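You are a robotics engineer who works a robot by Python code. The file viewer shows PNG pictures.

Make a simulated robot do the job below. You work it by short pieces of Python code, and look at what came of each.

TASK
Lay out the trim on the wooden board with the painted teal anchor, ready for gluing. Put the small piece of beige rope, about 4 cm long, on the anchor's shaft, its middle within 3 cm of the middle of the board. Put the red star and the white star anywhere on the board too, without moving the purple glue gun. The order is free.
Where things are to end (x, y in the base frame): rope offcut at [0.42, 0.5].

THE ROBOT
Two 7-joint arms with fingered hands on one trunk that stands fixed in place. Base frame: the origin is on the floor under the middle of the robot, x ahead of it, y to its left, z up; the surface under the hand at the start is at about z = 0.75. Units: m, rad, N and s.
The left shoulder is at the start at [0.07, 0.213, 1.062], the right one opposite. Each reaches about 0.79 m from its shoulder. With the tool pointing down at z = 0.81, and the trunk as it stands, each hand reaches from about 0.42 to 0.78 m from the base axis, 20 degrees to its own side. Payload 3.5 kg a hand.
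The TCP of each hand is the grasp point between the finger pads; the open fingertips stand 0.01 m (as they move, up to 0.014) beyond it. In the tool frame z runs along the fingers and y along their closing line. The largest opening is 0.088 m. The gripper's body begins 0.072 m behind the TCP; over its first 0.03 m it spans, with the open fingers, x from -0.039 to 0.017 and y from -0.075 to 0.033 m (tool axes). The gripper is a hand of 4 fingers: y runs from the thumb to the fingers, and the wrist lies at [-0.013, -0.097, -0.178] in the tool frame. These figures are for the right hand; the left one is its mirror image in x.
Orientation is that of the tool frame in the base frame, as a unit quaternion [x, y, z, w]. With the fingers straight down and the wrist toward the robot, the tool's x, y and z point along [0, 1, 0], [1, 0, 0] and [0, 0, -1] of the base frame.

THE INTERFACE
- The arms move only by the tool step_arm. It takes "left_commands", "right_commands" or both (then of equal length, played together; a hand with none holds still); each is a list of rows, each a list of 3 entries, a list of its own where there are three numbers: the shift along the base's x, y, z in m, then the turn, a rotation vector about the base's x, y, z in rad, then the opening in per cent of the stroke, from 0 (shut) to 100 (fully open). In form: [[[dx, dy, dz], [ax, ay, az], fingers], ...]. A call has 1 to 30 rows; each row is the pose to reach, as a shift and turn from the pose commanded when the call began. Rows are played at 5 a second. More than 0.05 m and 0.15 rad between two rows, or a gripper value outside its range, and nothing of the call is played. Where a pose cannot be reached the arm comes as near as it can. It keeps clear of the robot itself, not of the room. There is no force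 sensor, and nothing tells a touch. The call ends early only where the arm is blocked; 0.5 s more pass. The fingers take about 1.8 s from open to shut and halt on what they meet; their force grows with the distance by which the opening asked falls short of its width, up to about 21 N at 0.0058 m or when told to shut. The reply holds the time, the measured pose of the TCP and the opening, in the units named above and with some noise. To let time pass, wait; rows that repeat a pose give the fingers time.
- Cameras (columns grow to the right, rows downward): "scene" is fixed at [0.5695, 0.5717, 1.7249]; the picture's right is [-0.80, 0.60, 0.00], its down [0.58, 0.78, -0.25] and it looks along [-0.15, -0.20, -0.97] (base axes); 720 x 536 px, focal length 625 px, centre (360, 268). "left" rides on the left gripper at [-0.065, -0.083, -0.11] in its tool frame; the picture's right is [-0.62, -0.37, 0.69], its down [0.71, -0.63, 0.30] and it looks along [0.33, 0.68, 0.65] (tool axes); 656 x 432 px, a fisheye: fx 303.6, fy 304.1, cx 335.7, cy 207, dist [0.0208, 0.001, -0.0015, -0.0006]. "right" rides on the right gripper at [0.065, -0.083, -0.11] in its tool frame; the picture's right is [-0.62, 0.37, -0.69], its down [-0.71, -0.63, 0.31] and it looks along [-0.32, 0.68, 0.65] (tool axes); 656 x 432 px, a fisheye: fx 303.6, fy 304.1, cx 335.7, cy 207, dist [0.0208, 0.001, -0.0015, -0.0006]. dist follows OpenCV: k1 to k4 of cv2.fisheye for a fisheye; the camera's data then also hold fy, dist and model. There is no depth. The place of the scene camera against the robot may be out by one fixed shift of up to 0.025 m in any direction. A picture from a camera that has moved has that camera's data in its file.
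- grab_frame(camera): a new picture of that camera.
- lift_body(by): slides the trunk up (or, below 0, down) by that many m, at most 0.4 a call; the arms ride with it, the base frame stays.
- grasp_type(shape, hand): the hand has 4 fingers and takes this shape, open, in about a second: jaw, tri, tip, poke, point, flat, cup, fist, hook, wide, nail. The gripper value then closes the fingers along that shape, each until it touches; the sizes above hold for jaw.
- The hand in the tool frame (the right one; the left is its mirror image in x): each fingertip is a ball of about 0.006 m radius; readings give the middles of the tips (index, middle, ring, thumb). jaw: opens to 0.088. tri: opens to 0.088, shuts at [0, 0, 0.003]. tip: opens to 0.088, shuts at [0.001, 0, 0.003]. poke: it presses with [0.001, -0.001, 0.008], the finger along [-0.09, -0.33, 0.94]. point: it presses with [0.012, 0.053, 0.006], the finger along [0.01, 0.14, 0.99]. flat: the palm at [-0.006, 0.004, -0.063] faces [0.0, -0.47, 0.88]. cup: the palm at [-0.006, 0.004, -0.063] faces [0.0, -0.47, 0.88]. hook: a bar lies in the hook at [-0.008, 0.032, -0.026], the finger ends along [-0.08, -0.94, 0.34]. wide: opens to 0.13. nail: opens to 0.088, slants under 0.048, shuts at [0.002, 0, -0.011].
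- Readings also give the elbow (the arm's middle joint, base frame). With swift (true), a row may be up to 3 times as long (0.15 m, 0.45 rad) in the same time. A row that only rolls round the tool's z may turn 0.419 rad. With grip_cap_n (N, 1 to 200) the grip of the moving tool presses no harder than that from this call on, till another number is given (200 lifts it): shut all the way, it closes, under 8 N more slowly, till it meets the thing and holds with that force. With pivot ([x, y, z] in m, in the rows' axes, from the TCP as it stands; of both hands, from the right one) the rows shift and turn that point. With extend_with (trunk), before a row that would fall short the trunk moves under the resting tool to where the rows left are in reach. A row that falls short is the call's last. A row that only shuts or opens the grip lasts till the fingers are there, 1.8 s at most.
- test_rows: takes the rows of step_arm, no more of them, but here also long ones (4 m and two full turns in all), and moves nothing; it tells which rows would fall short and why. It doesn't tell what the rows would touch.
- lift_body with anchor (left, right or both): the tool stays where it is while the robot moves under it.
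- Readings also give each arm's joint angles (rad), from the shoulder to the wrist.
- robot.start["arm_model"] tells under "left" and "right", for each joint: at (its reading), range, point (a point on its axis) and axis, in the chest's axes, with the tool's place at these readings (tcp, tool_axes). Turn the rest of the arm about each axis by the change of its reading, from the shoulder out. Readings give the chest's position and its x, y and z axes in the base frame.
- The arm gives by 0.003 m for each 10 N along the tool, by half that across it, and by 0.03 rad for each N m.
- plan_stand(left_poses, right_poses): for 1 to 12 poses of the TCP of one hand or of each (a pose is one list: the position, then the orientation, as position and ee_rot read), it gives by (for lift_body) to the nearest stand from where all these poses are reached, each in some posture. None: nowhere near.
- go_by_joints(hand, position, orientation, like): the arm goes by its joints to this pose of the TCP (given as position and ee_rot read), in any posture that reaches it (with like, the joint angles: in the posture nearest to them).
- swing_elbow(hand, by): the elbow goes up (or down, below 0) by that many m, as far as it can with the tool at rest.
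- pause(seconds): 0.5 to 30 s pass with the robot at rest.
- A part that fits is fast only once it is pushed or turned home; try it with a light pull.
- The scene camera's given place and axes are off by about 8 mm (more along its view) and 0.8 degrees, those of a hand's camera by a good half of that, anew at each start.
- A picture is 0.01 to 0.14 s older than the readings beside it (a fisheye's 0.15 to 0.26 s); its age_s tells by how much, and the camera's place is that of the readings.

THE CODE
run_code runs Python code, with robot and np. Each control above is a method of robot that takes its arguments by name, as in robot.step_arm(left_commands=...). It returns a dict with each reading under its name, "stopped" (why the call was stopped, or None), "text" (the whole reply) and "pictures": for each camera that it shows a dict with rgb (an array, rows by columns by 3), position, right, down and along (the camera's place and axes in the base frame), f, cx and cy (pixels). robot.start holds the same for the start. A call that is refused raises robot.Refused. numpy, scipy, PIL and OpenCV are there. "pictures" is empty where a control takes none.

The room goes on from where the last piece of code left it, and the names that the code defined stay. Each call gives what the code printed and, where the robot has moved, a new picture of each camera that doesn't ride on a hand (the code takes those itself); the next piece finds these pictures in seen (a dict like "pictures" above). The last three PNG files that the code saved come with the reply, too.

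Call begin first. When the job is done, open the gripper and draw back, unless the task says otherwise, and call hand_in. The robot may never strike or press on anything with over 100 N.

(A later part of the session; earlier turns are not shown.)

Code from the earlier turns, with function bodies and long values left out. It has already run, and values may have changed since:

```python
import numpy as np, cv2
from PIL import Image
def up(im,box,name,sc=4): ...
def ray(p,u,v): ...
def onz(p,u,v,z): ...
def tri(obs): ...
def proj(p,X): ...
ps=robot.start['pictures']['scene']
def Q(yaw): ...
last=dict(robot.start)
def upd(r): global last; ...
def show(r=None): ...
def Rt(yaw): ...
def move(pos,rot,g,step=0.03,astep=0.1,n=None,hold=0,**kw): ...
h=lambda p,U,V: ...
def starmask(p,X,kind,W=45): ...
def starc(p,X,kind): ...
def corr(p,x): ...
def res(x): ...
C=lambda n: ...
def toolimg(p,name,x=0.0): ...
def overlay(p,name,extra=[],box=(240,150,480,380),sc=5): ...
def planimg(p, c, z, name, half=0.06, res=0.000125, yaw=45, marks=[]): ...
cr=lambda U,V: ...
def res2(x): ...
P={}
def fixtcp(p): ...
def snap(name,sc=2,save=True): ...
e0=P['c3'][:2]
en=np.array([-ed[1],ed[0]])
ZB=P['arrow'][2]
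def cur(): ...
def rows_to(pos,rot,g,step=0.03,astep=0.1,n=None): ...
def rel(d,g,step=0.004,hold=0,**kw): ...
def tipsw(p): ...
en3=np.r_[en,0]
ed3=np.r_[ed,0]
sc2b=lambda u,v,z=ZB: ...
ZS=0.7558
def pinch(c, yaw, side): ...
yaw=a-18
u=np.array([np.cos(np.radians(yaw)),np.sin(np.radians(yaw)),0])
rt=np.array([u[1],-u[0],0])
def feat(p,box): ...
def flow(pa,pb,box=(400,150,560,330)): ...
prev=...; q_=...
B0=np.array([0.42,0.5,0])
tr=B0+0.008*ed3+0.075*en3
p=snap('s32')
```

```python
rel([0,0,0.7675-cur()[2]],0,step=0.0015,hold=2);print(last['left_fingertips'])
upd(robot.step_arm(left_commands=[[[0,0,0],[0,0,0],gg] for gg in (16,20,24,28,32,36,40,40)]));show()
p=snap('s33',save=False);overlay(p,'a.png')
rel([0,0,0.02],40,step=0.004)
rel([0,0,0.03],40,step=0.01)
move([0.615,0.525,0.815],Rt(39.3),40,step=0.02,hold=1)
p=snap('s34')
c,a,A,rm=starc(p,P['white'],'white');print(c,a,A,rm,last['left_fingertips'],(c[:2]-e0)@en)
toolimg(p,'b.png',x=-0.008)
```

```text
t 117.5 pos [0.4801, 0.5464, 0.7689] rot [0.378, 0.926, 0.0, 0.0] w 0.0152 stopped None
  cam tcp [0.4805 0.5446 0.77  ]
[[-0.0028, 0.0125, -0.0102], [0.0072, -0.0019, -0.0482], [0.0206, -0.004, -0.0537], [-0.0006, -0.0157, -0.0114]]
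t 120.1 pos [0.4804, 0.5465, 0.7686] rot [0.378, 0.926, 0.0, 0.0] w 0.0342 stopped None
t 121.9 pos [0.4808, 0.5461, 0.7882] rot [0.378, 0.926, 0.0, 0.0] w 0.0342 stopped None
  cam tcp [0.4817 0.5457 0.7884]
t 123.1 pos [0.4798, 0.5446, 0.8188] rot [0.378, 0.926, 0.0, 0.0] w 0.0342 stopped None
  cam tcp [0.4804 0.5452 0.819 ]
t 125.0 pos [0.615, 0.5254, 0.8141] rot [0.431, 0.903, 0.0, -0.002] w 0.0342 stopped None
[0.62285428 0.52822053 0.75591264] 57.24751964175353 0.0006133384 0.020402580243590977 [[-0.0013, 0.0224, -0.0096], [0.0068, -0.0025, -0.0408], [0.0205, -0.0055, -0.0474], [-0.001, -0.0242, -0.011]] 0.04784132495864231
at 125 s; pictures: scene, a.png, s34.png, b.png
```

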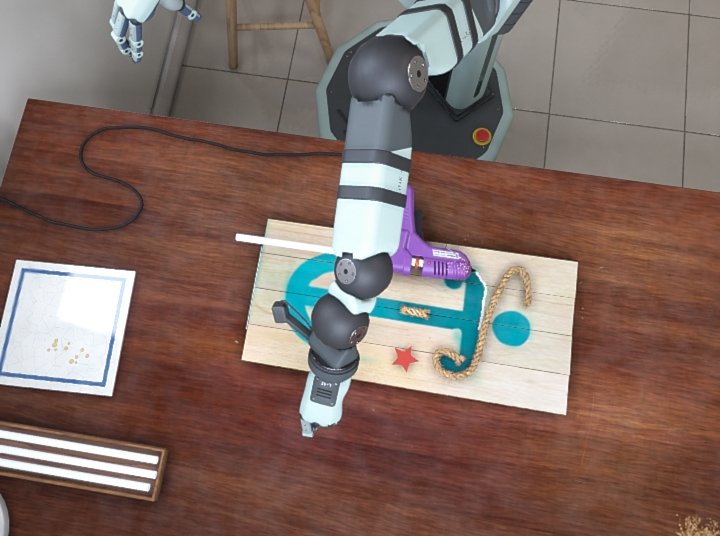

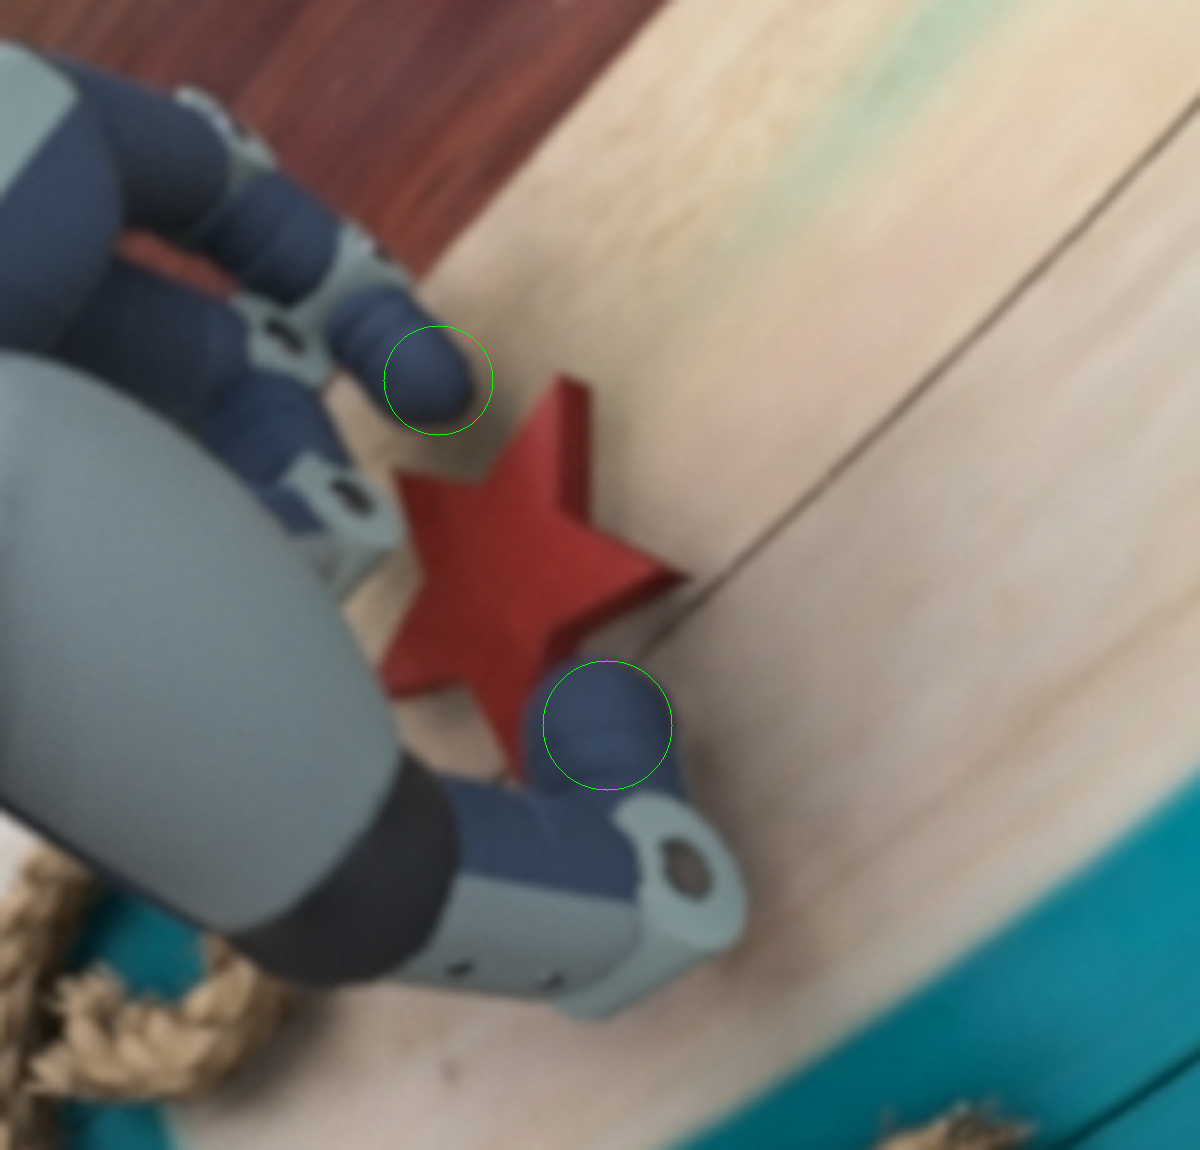

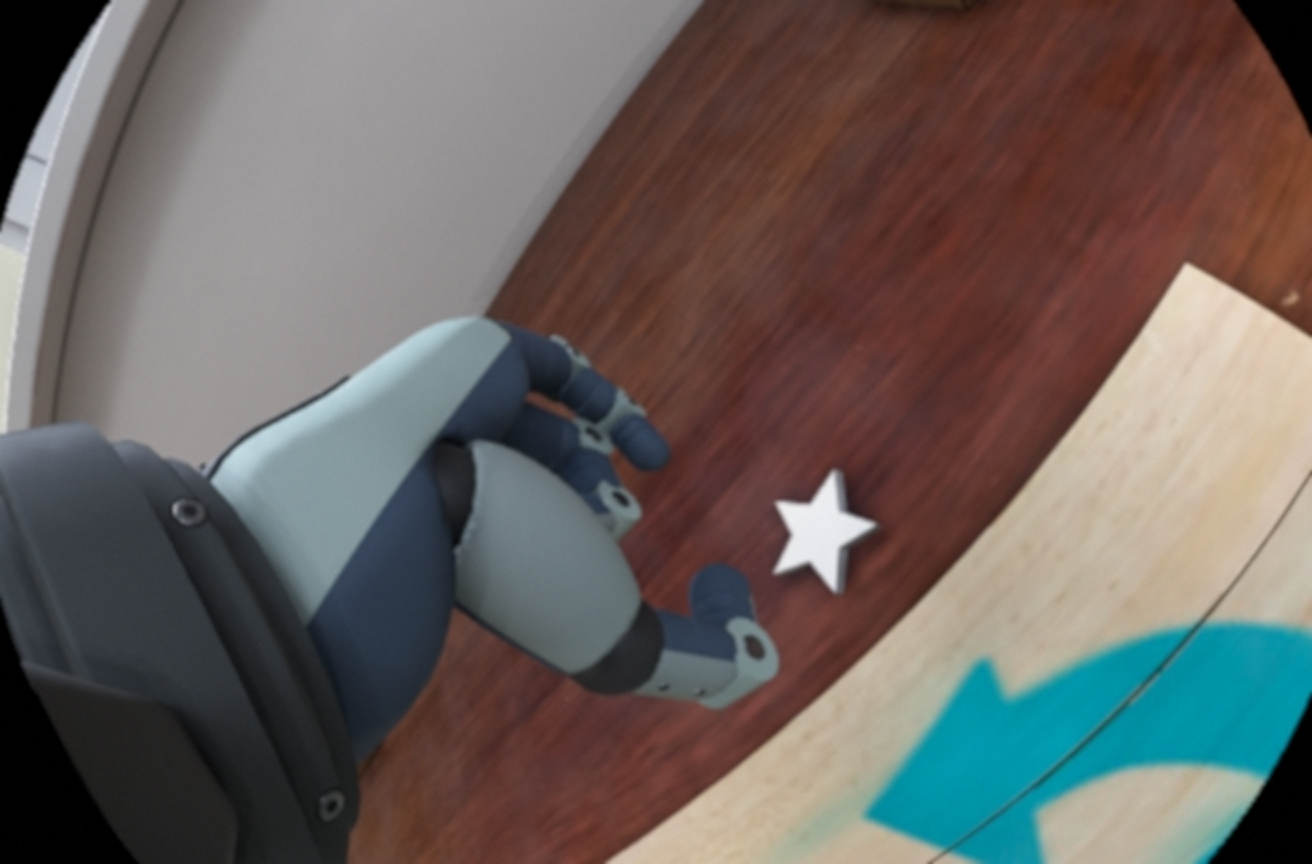

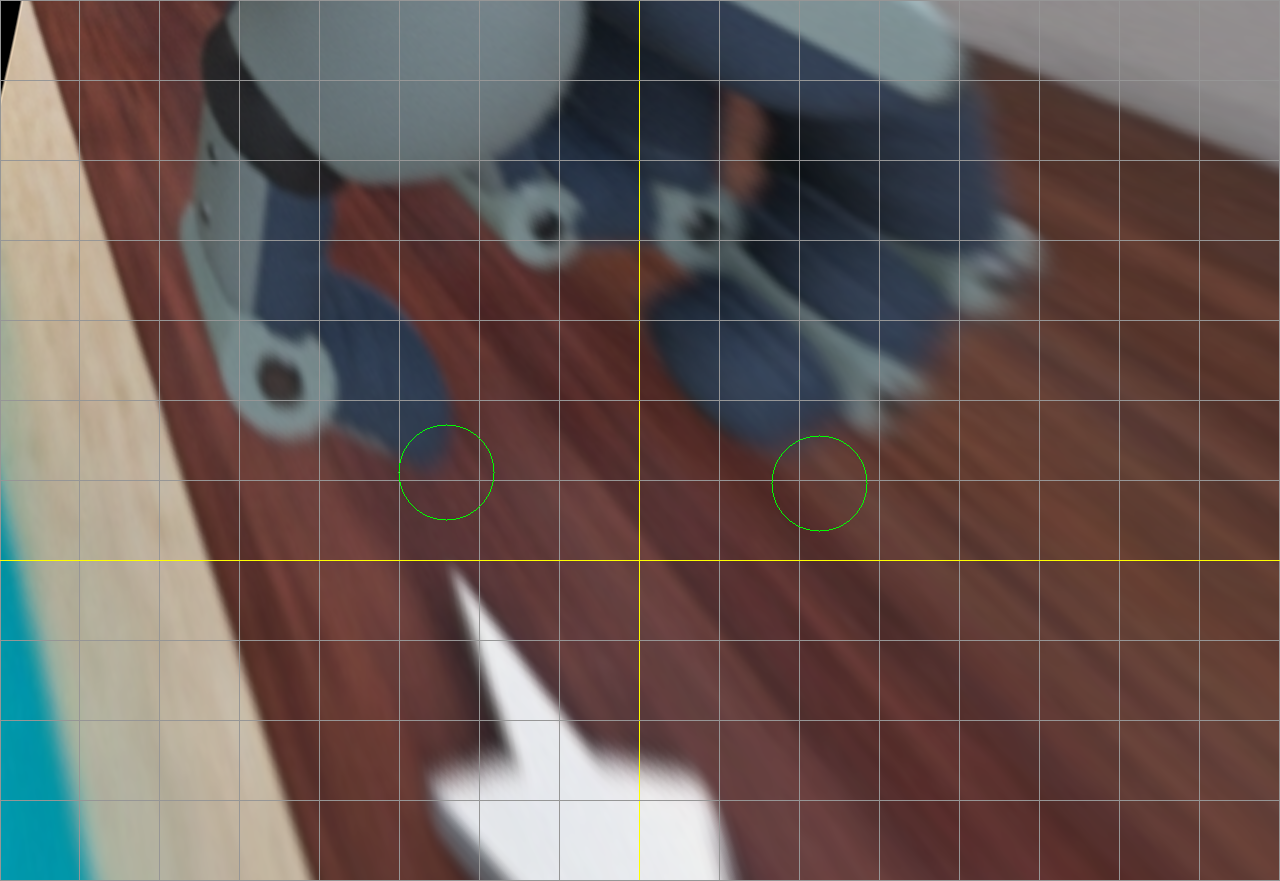

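```python
yaw=a-54;g=pinch(c,yaw,+1);u=np.array([np.cos(np.radians(yaw)),np.sin(np.radians(yaw)),0]);print(yaw,g)
mid=np.array([-0.0012,-0.0005,-0.0105]);T0=g-Rt(yaw).apply(mid)*[1,1,0]
r1=rows_to([T0[0],T0[1],0.80],Rt(yaw),40)
r2=rows_to([T0[0],T0[1],0.743],Rt(yaw),40,n=1)
print(robot.test_rows(left_commands=r1+r2)['text'])
planimg(p,c,ZS,'a.png',half=0.06,yaw=yaw,marks=[g+0.016*u,g-0.016*u,g-0.042*u])
```

```text
3.2475196417535273 [0.62255971 0.53341218 0.        ]
every row is in reach
left fingertips at the last pose, as now bent (base frame): [[0.645, 0.535, 0.753], [0.619, 0.541, 0.783], [0.615, 0.555, 0.79], [0.598, 0.532, 0.754]]
at 125 s; pictures: scene, a.png
```

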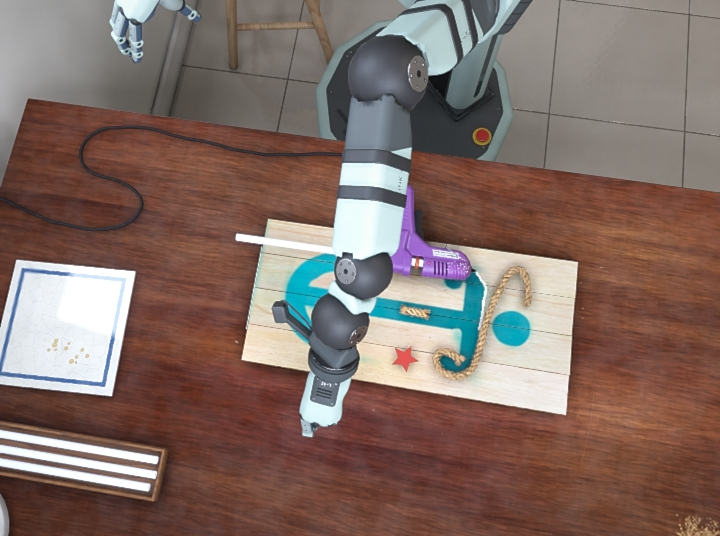

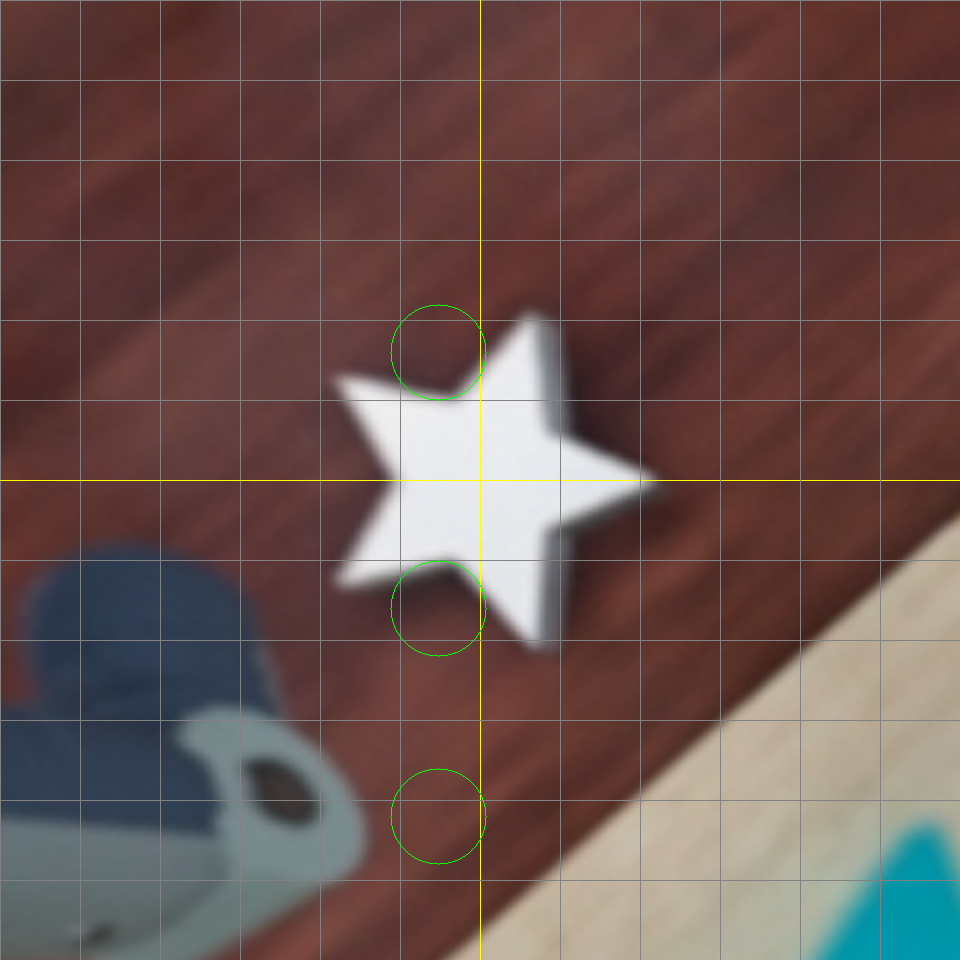

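```python
move([T0[0],T0[1],0.805],Rt(yaw),40,step=0.01,astep=0.07,hold=2)
p=snap('s35',save=False)
c2,a2,A,rm=starc(p,P['white'],'white');print(c2,a2,A)
c=(c+c2)/2;g=pinch(c,yaw,+1);T0=g-Rt(yaw).apply(mid)*[1,1,0]
move([T0[0],T0[1],0.772],Rt(yaw),40,step=0.006,hold=1)
rel(np.array([T0[0],T0[1],0.752])-cur(),40,step=0.003,hold=1)
p=snap('s36');t=tipsw(p);print(last['left_fingertips'],t[[0,3]])
planimg(p,c,ZS,'b.png',half=0.04,res=0.0001,yaw=yaw,marks=[t[0],t[3]])
```

```text
t 127.8 pos [0.6233, 0.5349, 0.8051] rot [0.685, 0.728, 0.001, -0.001] w 0.0342 stopped None
[0.6242519  0.52660019 0.75591264] 57.252248042747325 0.00061537937
t 130.0 pos [0.622, 0.5356, 0.7729] rot [0.688, 0.726, -0.001, 0.0] w 0.0342 stopped None
t 131.9 pos [0.6212, 0.533, 0.753] rot [0.688, 0.726, -0.001, 0.0] w 0.0342 stopped None
  cam tcp [0.6221 0.5322 0.7514]
[[-0.0013, 0.0224, -0.0096], [0.0068, -0.0025, -0.0408], [0.0205, -0.0055, -0.0474], [-0.001, -0.0242, -0.011]] [[0.64458832 0.53222314 0.76095961]
 [0.59804144 0.53002192 0.76242683]]
at 132 s; pictures: scene, s36.png, b.png
```

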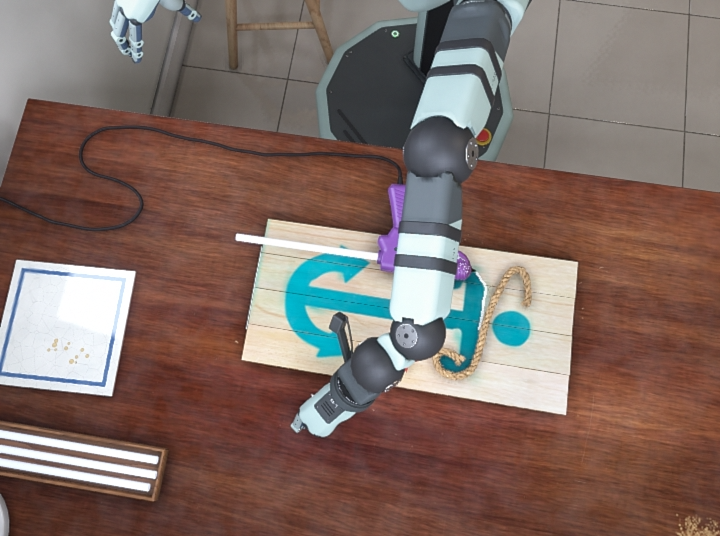

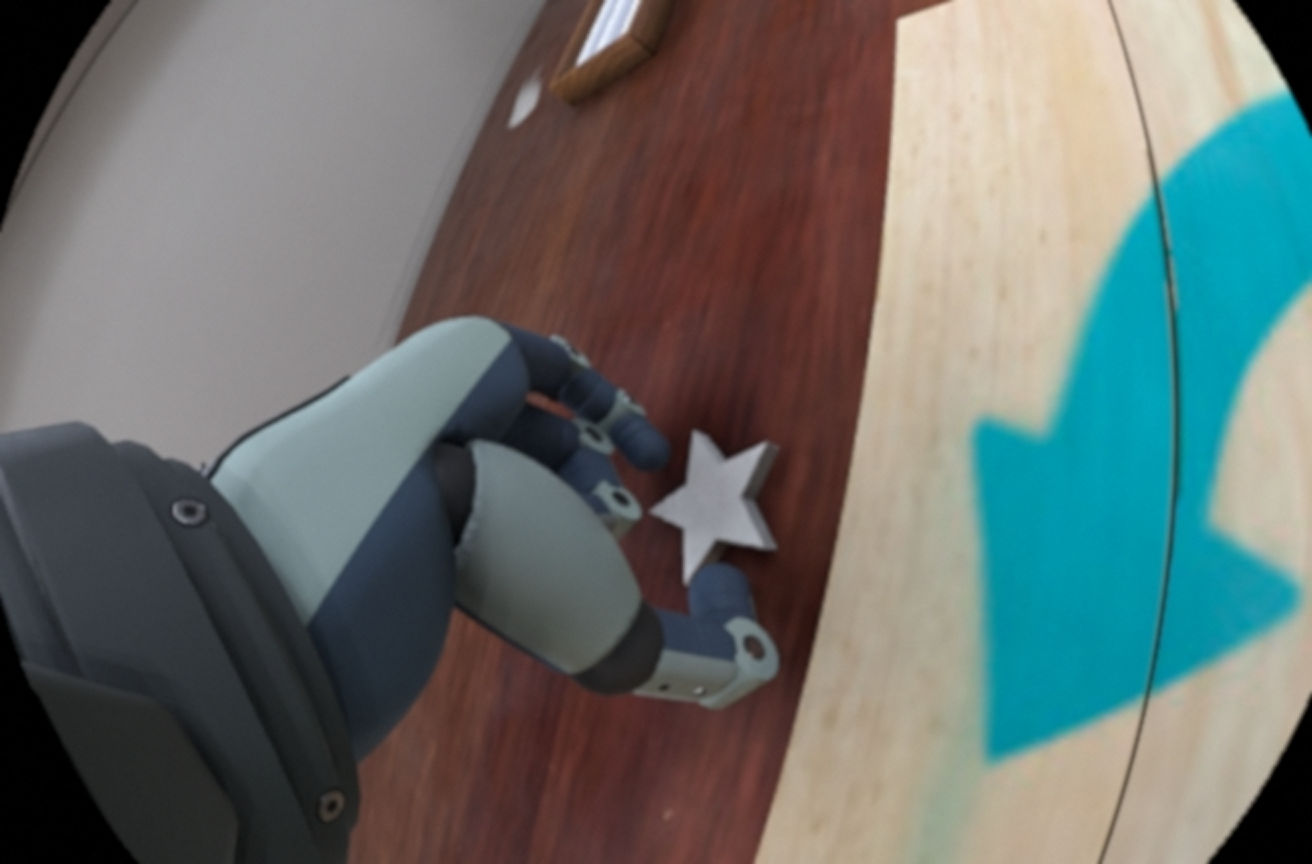

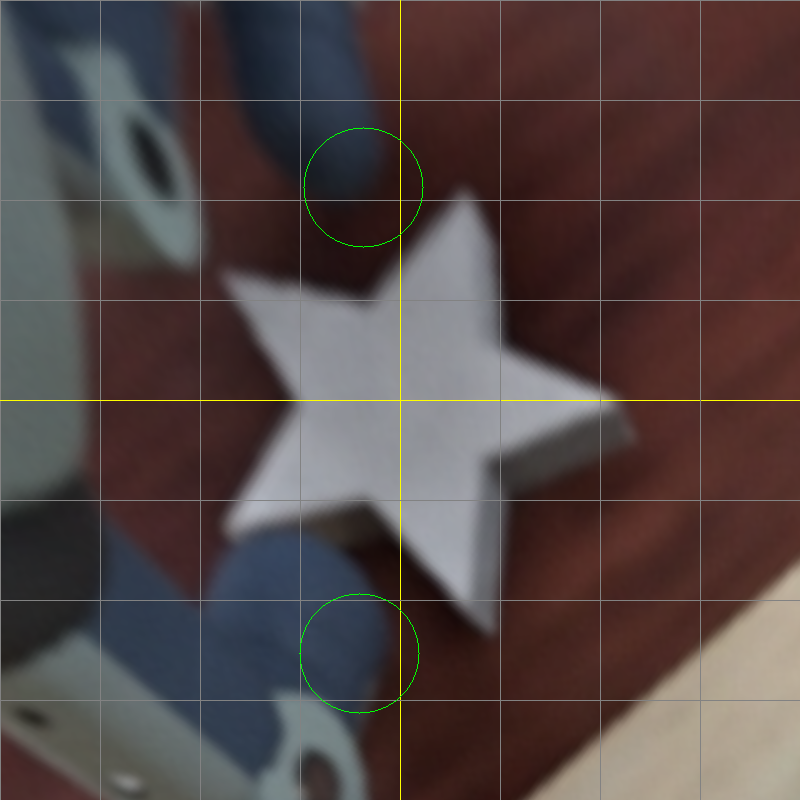

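```python
rt=np.array([u[1],-u[0],0])
rel(0.002*u-0.0012*rt+[0,0,-0.003],40,hold=1);print(last['left_fingertips'])
for i in range(5):
    f0=np.array(last['left_fingertips'])[[0,3]]
    rel([0,0,-0.0013],40,hold=1);f1=np.array(last['left_fingertips'])[[0,3]];print(f1.tolist())
    if np.abs(f1-f0).max()>1e-4 and cur()[2]<0.7475: break
rel([0,0,-0.001],40,hold=1);print(last['left_fingertips'])
p=snap('s37',save=False);overlay(p,'a.png')
```

```text
t 132.9 pos [0.6237, 0.5349, 0.7496] rot [0.688, 0.726, -0.001, 0.0] w 0.0342 stopped None
  cam tcp [0.6248 0.534  0.7479]
[[-0.0013, 0.0224, -0.0096], [0.0068, -0.0025, -0.0408], [0.0205, -0.0055, -0.0474], [-0.001, -0.0242, -0.011]]
t 133.4 pos [0.6233, 0.535, 0.7479] rot [0.688, 0.726, -0.001, 0.0] w 0.0342 stopped None
  cam tcp [0.6231 0.5359 0.748 ]
[[-0.0013, 0.0224, -0.0096], [-0.001, -0.0242, -0.011]]
t 133.9 pos [0.6228, 0.5325, 0.7468] rot [0.688, 0.726, -0.001, 0.0] w 0.0342 stopped None
  cam tcp [0.6247 0.5345 0.7453]
[[-0.0013, 0.0224, -0.0096], [-0.001, -0.0242, -0.011]]
t 134.6 pos [0.6219, 0.5341, 0.7459] rot [0.688, 0.726, -0.001, 0.001] w 0.0348 stopped None
  cam tcp [0.6232 0.5337 0.7463]
[[-0.0014, 0.0225, -0.0107], [-0.001, -0.0242, -0.011]]
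t 135.0 pos [0.6221, 0.5341, 0.7454] rot [0.688, 0.726, -0.001, 0.001] w 0.035 stopped None
  cam tcp [0.6235 0.5337 0.7458]
[[-0.0014, 0.0225, -0.0107], [0.0068, -0.0025, -0.0408], [0.0205, -0.0055, -0.0474], [-0.001, -0.0242, -0.011]]
at 136 s; pictures: scene, a.png
```

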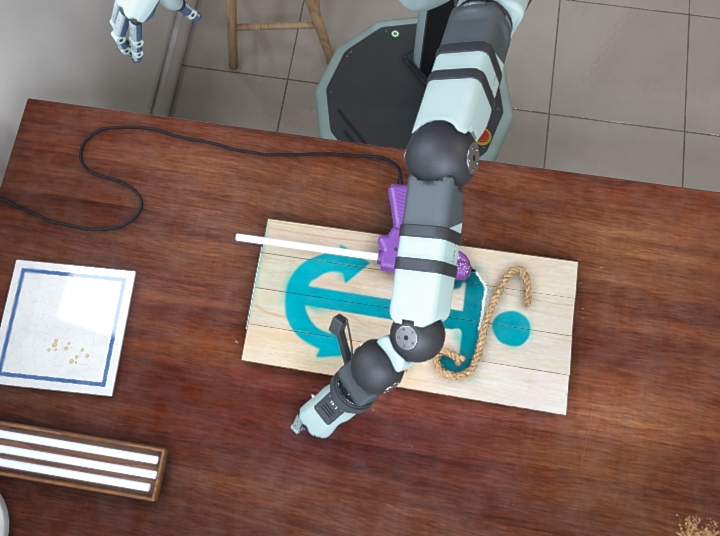

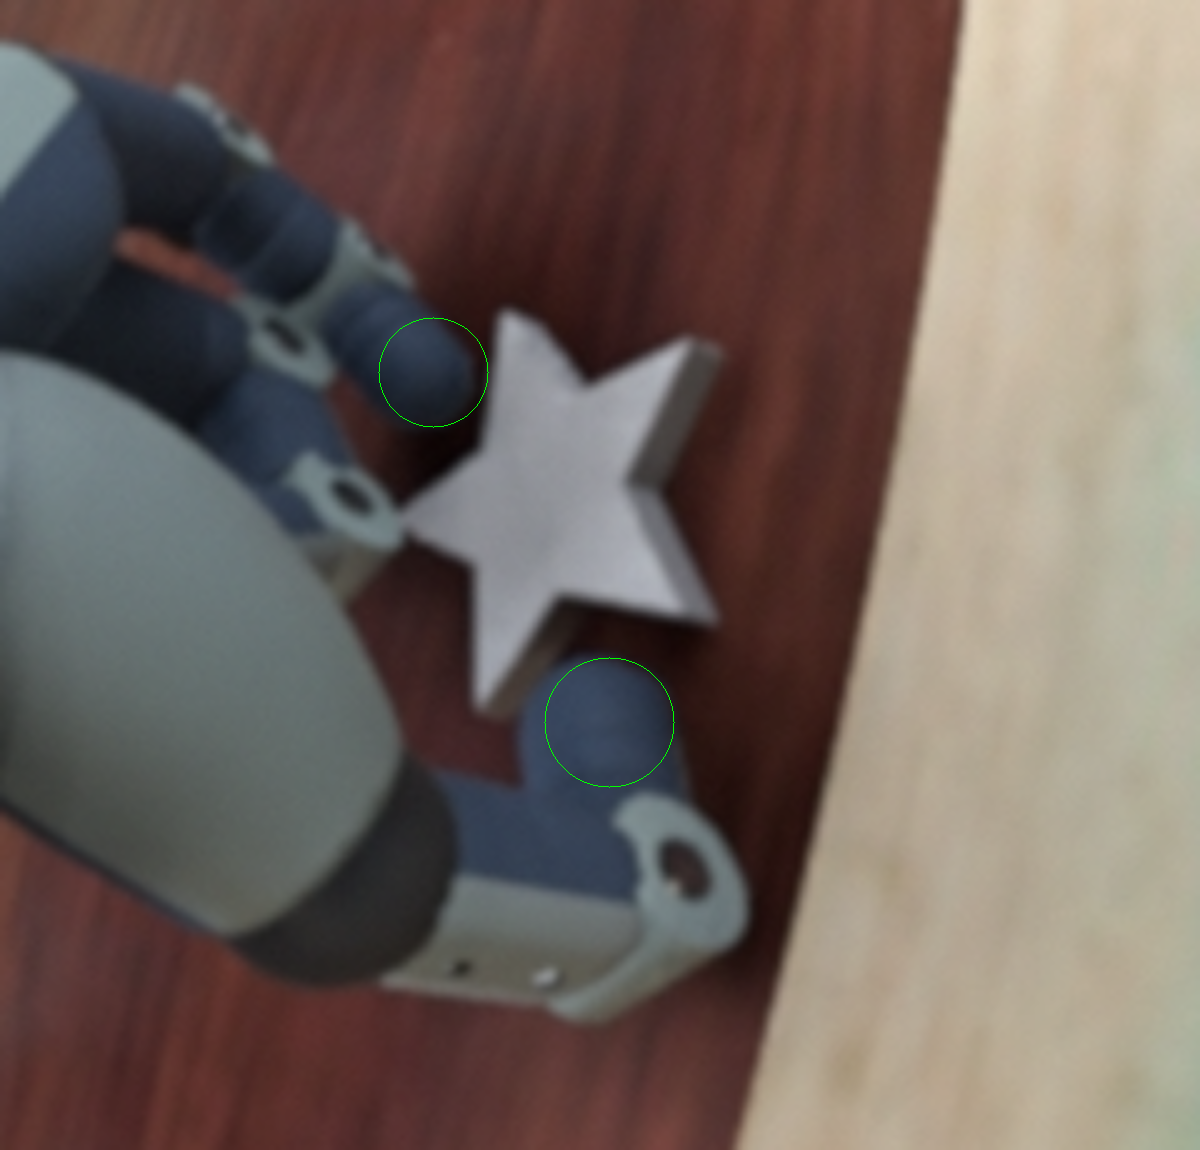

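```python
upd(robot.step_arm(left_commands=[[[0,0,0],[0,0,0],0]]*4,grip_cap_n=5));show()
p=snap('s38',save=False);print(last['left_fingertips'],last['left_gripper_width'],p['tcp']);overlay(p,'a.png')
rel([0,0,0.012],0,step=0.004,hold=1)
p=snap('s39',save=False);print(last['left_fingertips'],last['left_gripper_width']);overlay(p,'b.png')
```

```text
t 137.4 pos [0.6219, 0.534, 0.7455] rot [0.688, 0.726, -0.001, 0.001] w 0.0171 stopped None
[[-0.0026, 0.0141, -0.0108], [0.0067, -0.002, -0.0471], [0.021, -0.005, -0.0529], [-0.0025, -0.0173, -0.011]] 0.0168 [0.62339745 0.53355285 0.74591039]
t 138.9 pos [0.623, 0.534, 0.7555] rot [0.688, 0.726, -0.001, 0.0] w 0.0162 stopped None
  cam tcp [0.6237 0.5326 0.7565]
[[-0.0026, 0.0141, -0.0108], [0.0067, -0.002, -0.0471], [0.022, -0.0036, -0.0541], [-0.0025, -0.0173, -0.011]] 0.0162
at 139 s; pictures: scene, a.png, b.png
```

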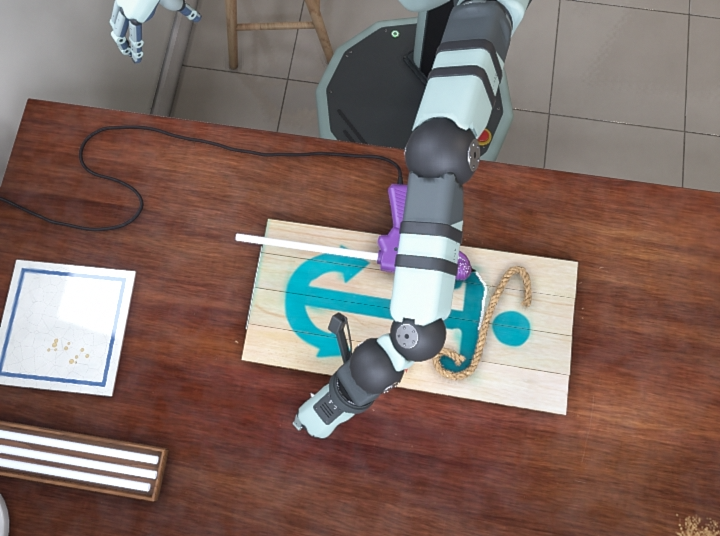

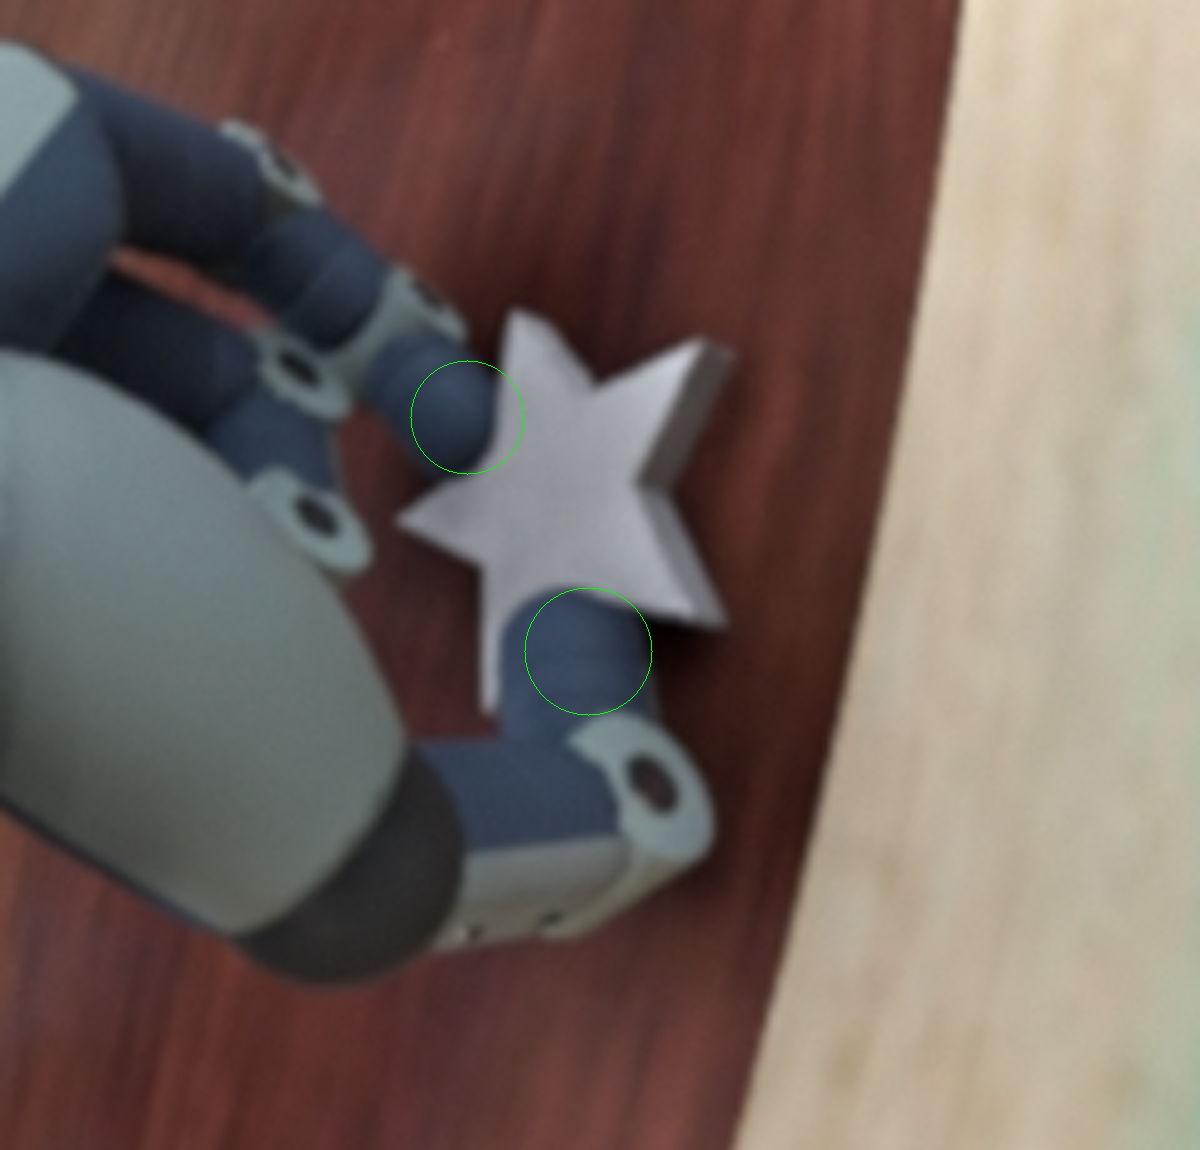

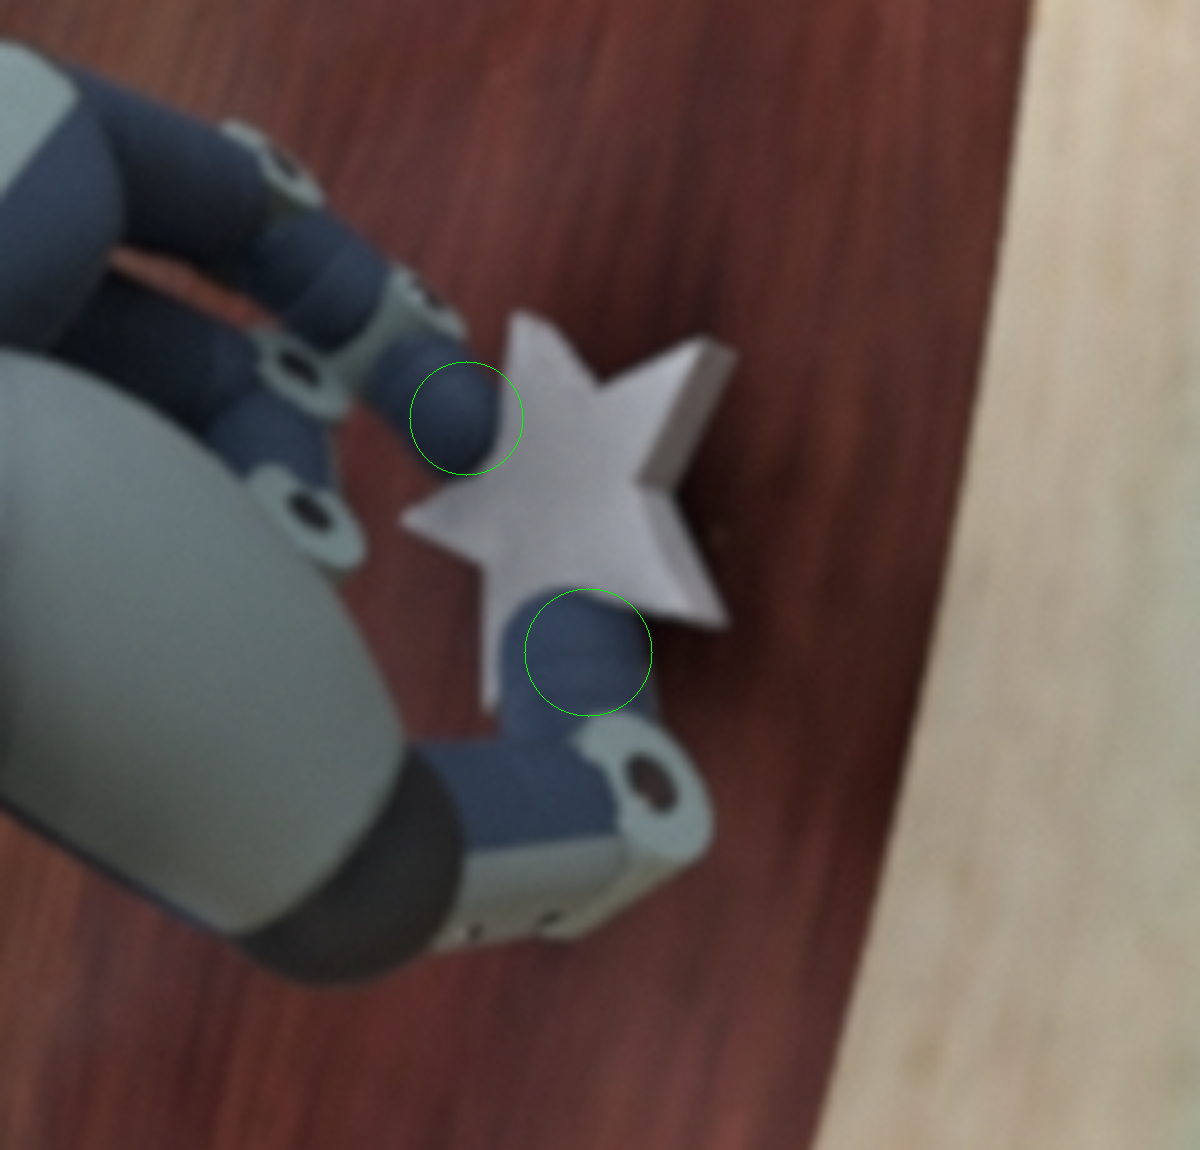

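```python
rel([0,0,0.04],0,step=0.008)
tw=B0+0.056*ed3+0.070*en3;print(tw)
move([tw[0],tw[1],0.797],Rt(40),0,step=0.008,astep=0.05,hold=1)
move([tw[0],tw[1],0.775],Rt(40),0,step=0.005,hold=1)
p=snap('s40');print(p['tcp'],last['left_fingertips'])
```

```text
t 140.9 pos [0.6236, 0.5348, 0.7964] rot [0.688, 0.726, -0.001, 0.0] w 0.0162 stopped None
  cam tcp [0.6235 0.5351 0.7966]
[0.50923368 0.50856444 0.        ]
t 144.3 pos [0.5072, 0.5066, 0.7974] rot [0.423, 0.906, 0.002, 0.002] w 0.0162 stopped None
t 145.9 pos [0.5086, 0.5093, 0.776] rot [0.423, 0.906, 0.003, 0.001] w 0.0162 stopped None
[0.50908451 0.51012144 0.77431175] [[-0.0024, 0.0125, -0.0097], [0.0064, -0.0019, -0.0464], [0.021, -0.0049, -0.052], [-0.0025, -0.0173, -0.011]]
at 146 s; pictures: scene, s40.png
```

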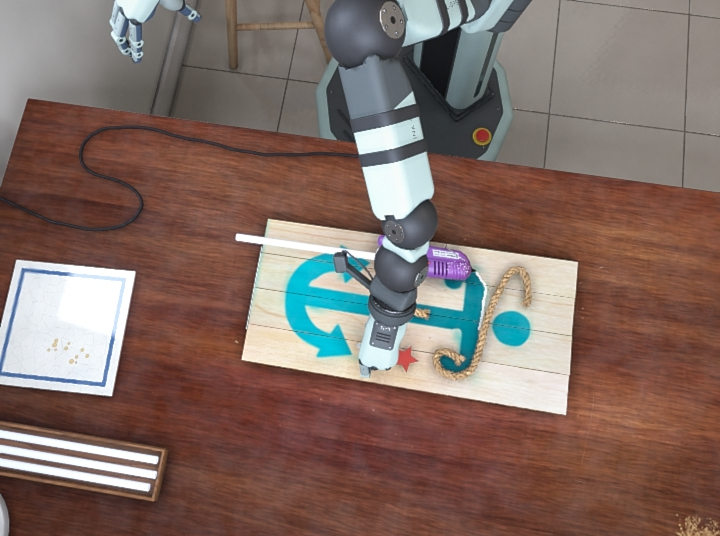

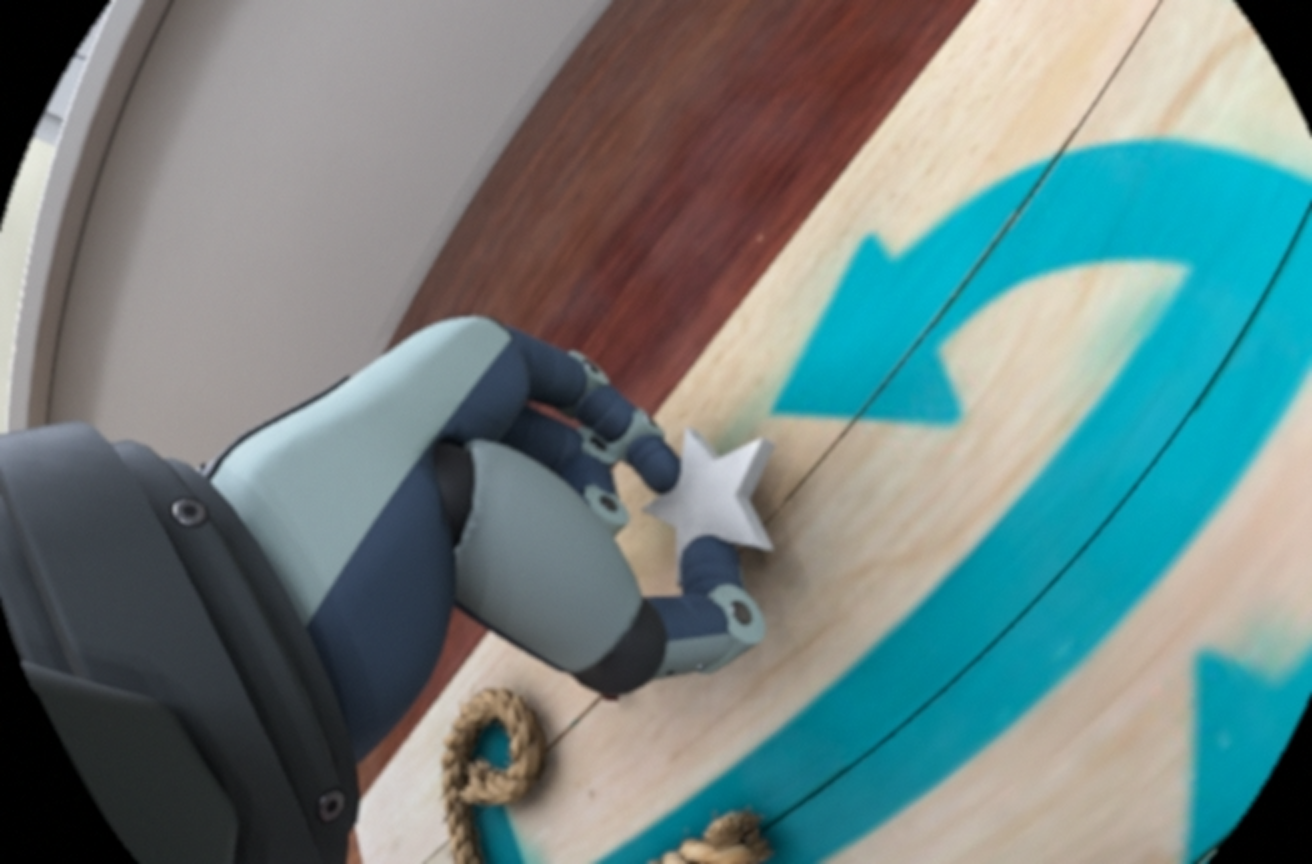

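```python
rel([0,0,0.768-cur()[2]],0,step=0.0015,hold=2);print(last['left_fingertips'])
upd(robot.step_arm(left_commands=[[[0,0,0],[0,0,0],gg] for gg in (16,20,24,28,32,36,40,40)]));show()
p=snap('s41',save=False);overlay(p,'a.png')
rel([0,0,0.02],40,step=0.004)
rel([0,0,0.08],40,step=0.015)
p=snap('s42')
```

```text
t 147.9 pos [0.5091, 0.509, 0.7699] rot [0.423, 0.906, 0.002, 0.0] w 0.0162 stopped None
  cam tcp [0.5097 0.51   0.7687]
[[-0.0024, 0.0125, -0.0097], [0.0064, -0.0019, -0.0464], [0.021, -0.0049, -0.052], [-0.0025, -0.0173, -0.011]]
t 150.5 pos [0.5091, 0.509, 0.77] rot [0.423, 0.906, 0.003, 0.001] w 0.0352 stopped None
t 152.4 pos [0.5085, 0.5103, 0.7898] rot [0.423, 0.906, 0.003, 0.001] w 0.0352 stopped None
  cam tcp [0.5104 0.5093 0.7895]
t 154.0 pos [0.5088, 0.5085, 0.8702] rot [0.425, 0.905, 0.002, 0.002] w 0.0352 stopped None
  cam tcp [0.5103 0.5081 0.8696]
at 155 s; pictures: scene, a.png, s42.png
```

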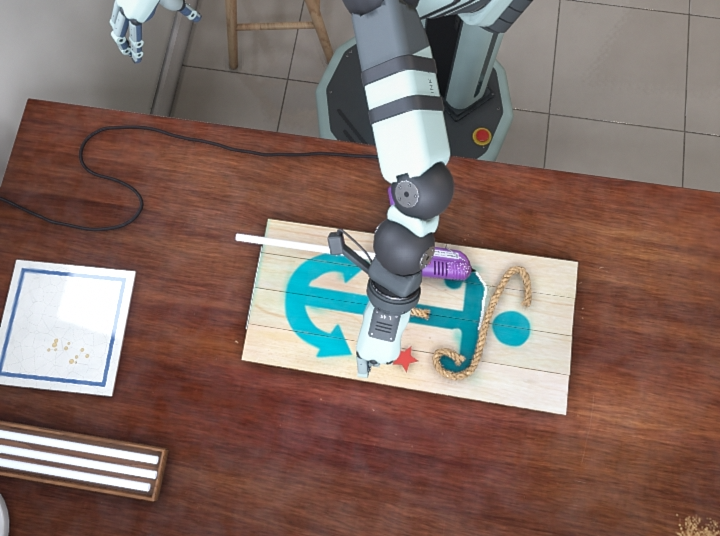

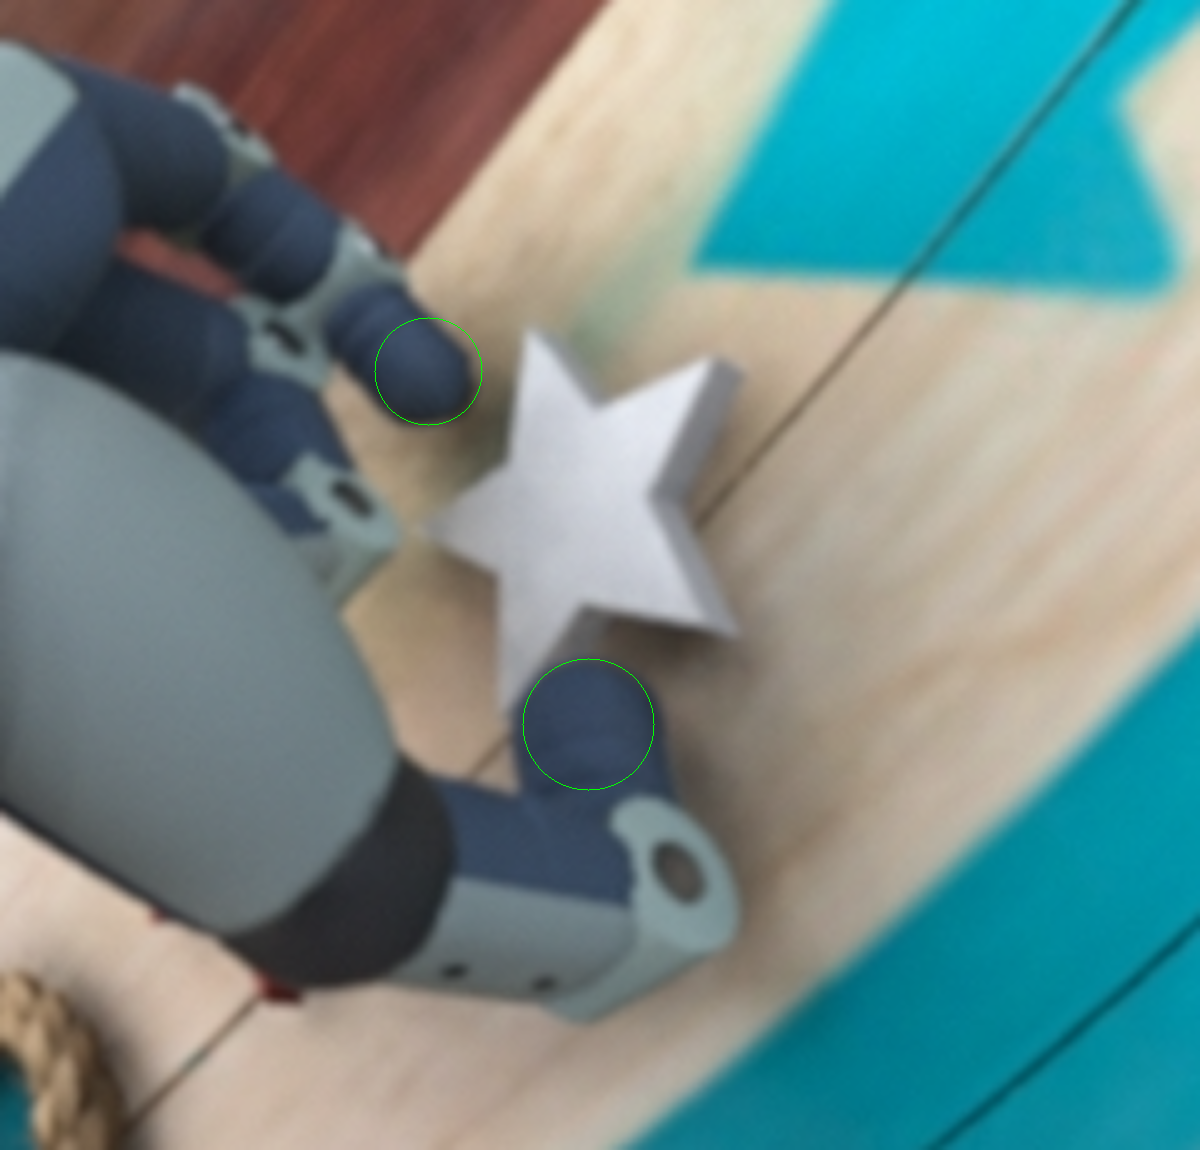

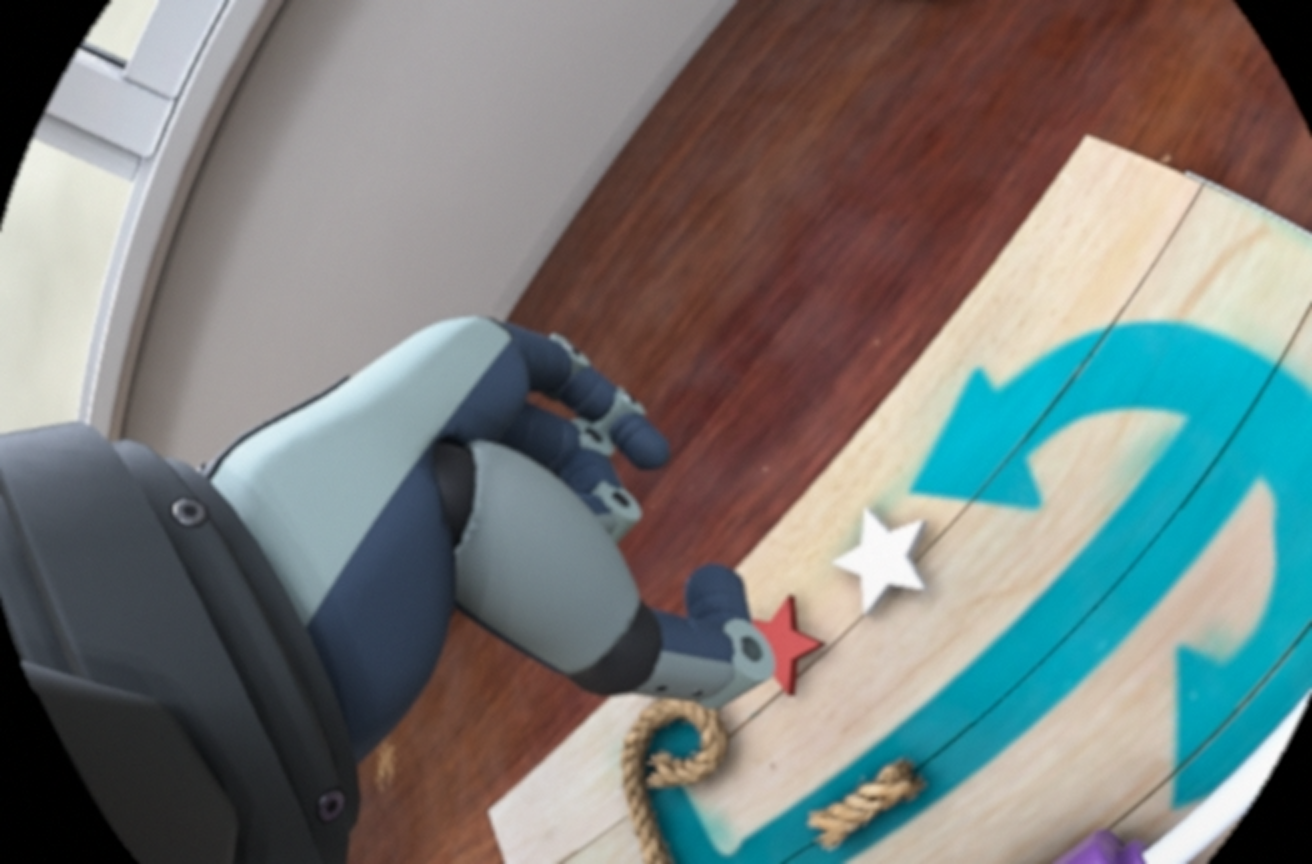

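```python
print('offcut',onz(*h(C('s42'),866,804),ZB+0.0065))
rel([0,0,0.07],100,step=0.02)
rows=rows_to([0.35,0.41,0.965],Rt(0),100,step=0.02,astep=0.08)
t=robot.test_rows(left_commands=rows)['text'];print(t)
if t.startswith('every row'): move([0.35,0.41,0.965],Rt(0),100,step=0.02,astep=0.08)
upd(robot.pause(seconds=3))
pe=robot.grab_frame(camera='scene')['pictures']['scene']
up(pe['rgb'],(220,170,600,490),'a.png',3)
df=np.abs(pe['rgb'].astype(int)-ps['rgb'].astype(int)).max(2)
Image.fromarray(np.clip(df*3,0,255).astype(np.uint8)).save('b.png')
```

```text
offcut [0.42203163 0.49801122 0.77771384]
t 155.8 pos [0.5085, 0.5089, 0.9395] rot [0.424, 0.906, 0.001, 0.0] w 0.0819 stopped None
  cam tcp [0.5117 0.5102 0.9401]
every row is in reach
left fingertips at the last pose, as now bent (base frame): [[0.396, 0.41, 0.962], [0.344, 0.417, 1.004], [0.341, 0.431, 1.011], [0.297, 0.41, 0.963]]
t 158.4 pos [0.3468, 0.4104, 0.9652] rot [0.705, 0.71, 0.001, -0.001] w 0.0825 stopped None
at 161 s; pictures: scene, a.png, b.png
```

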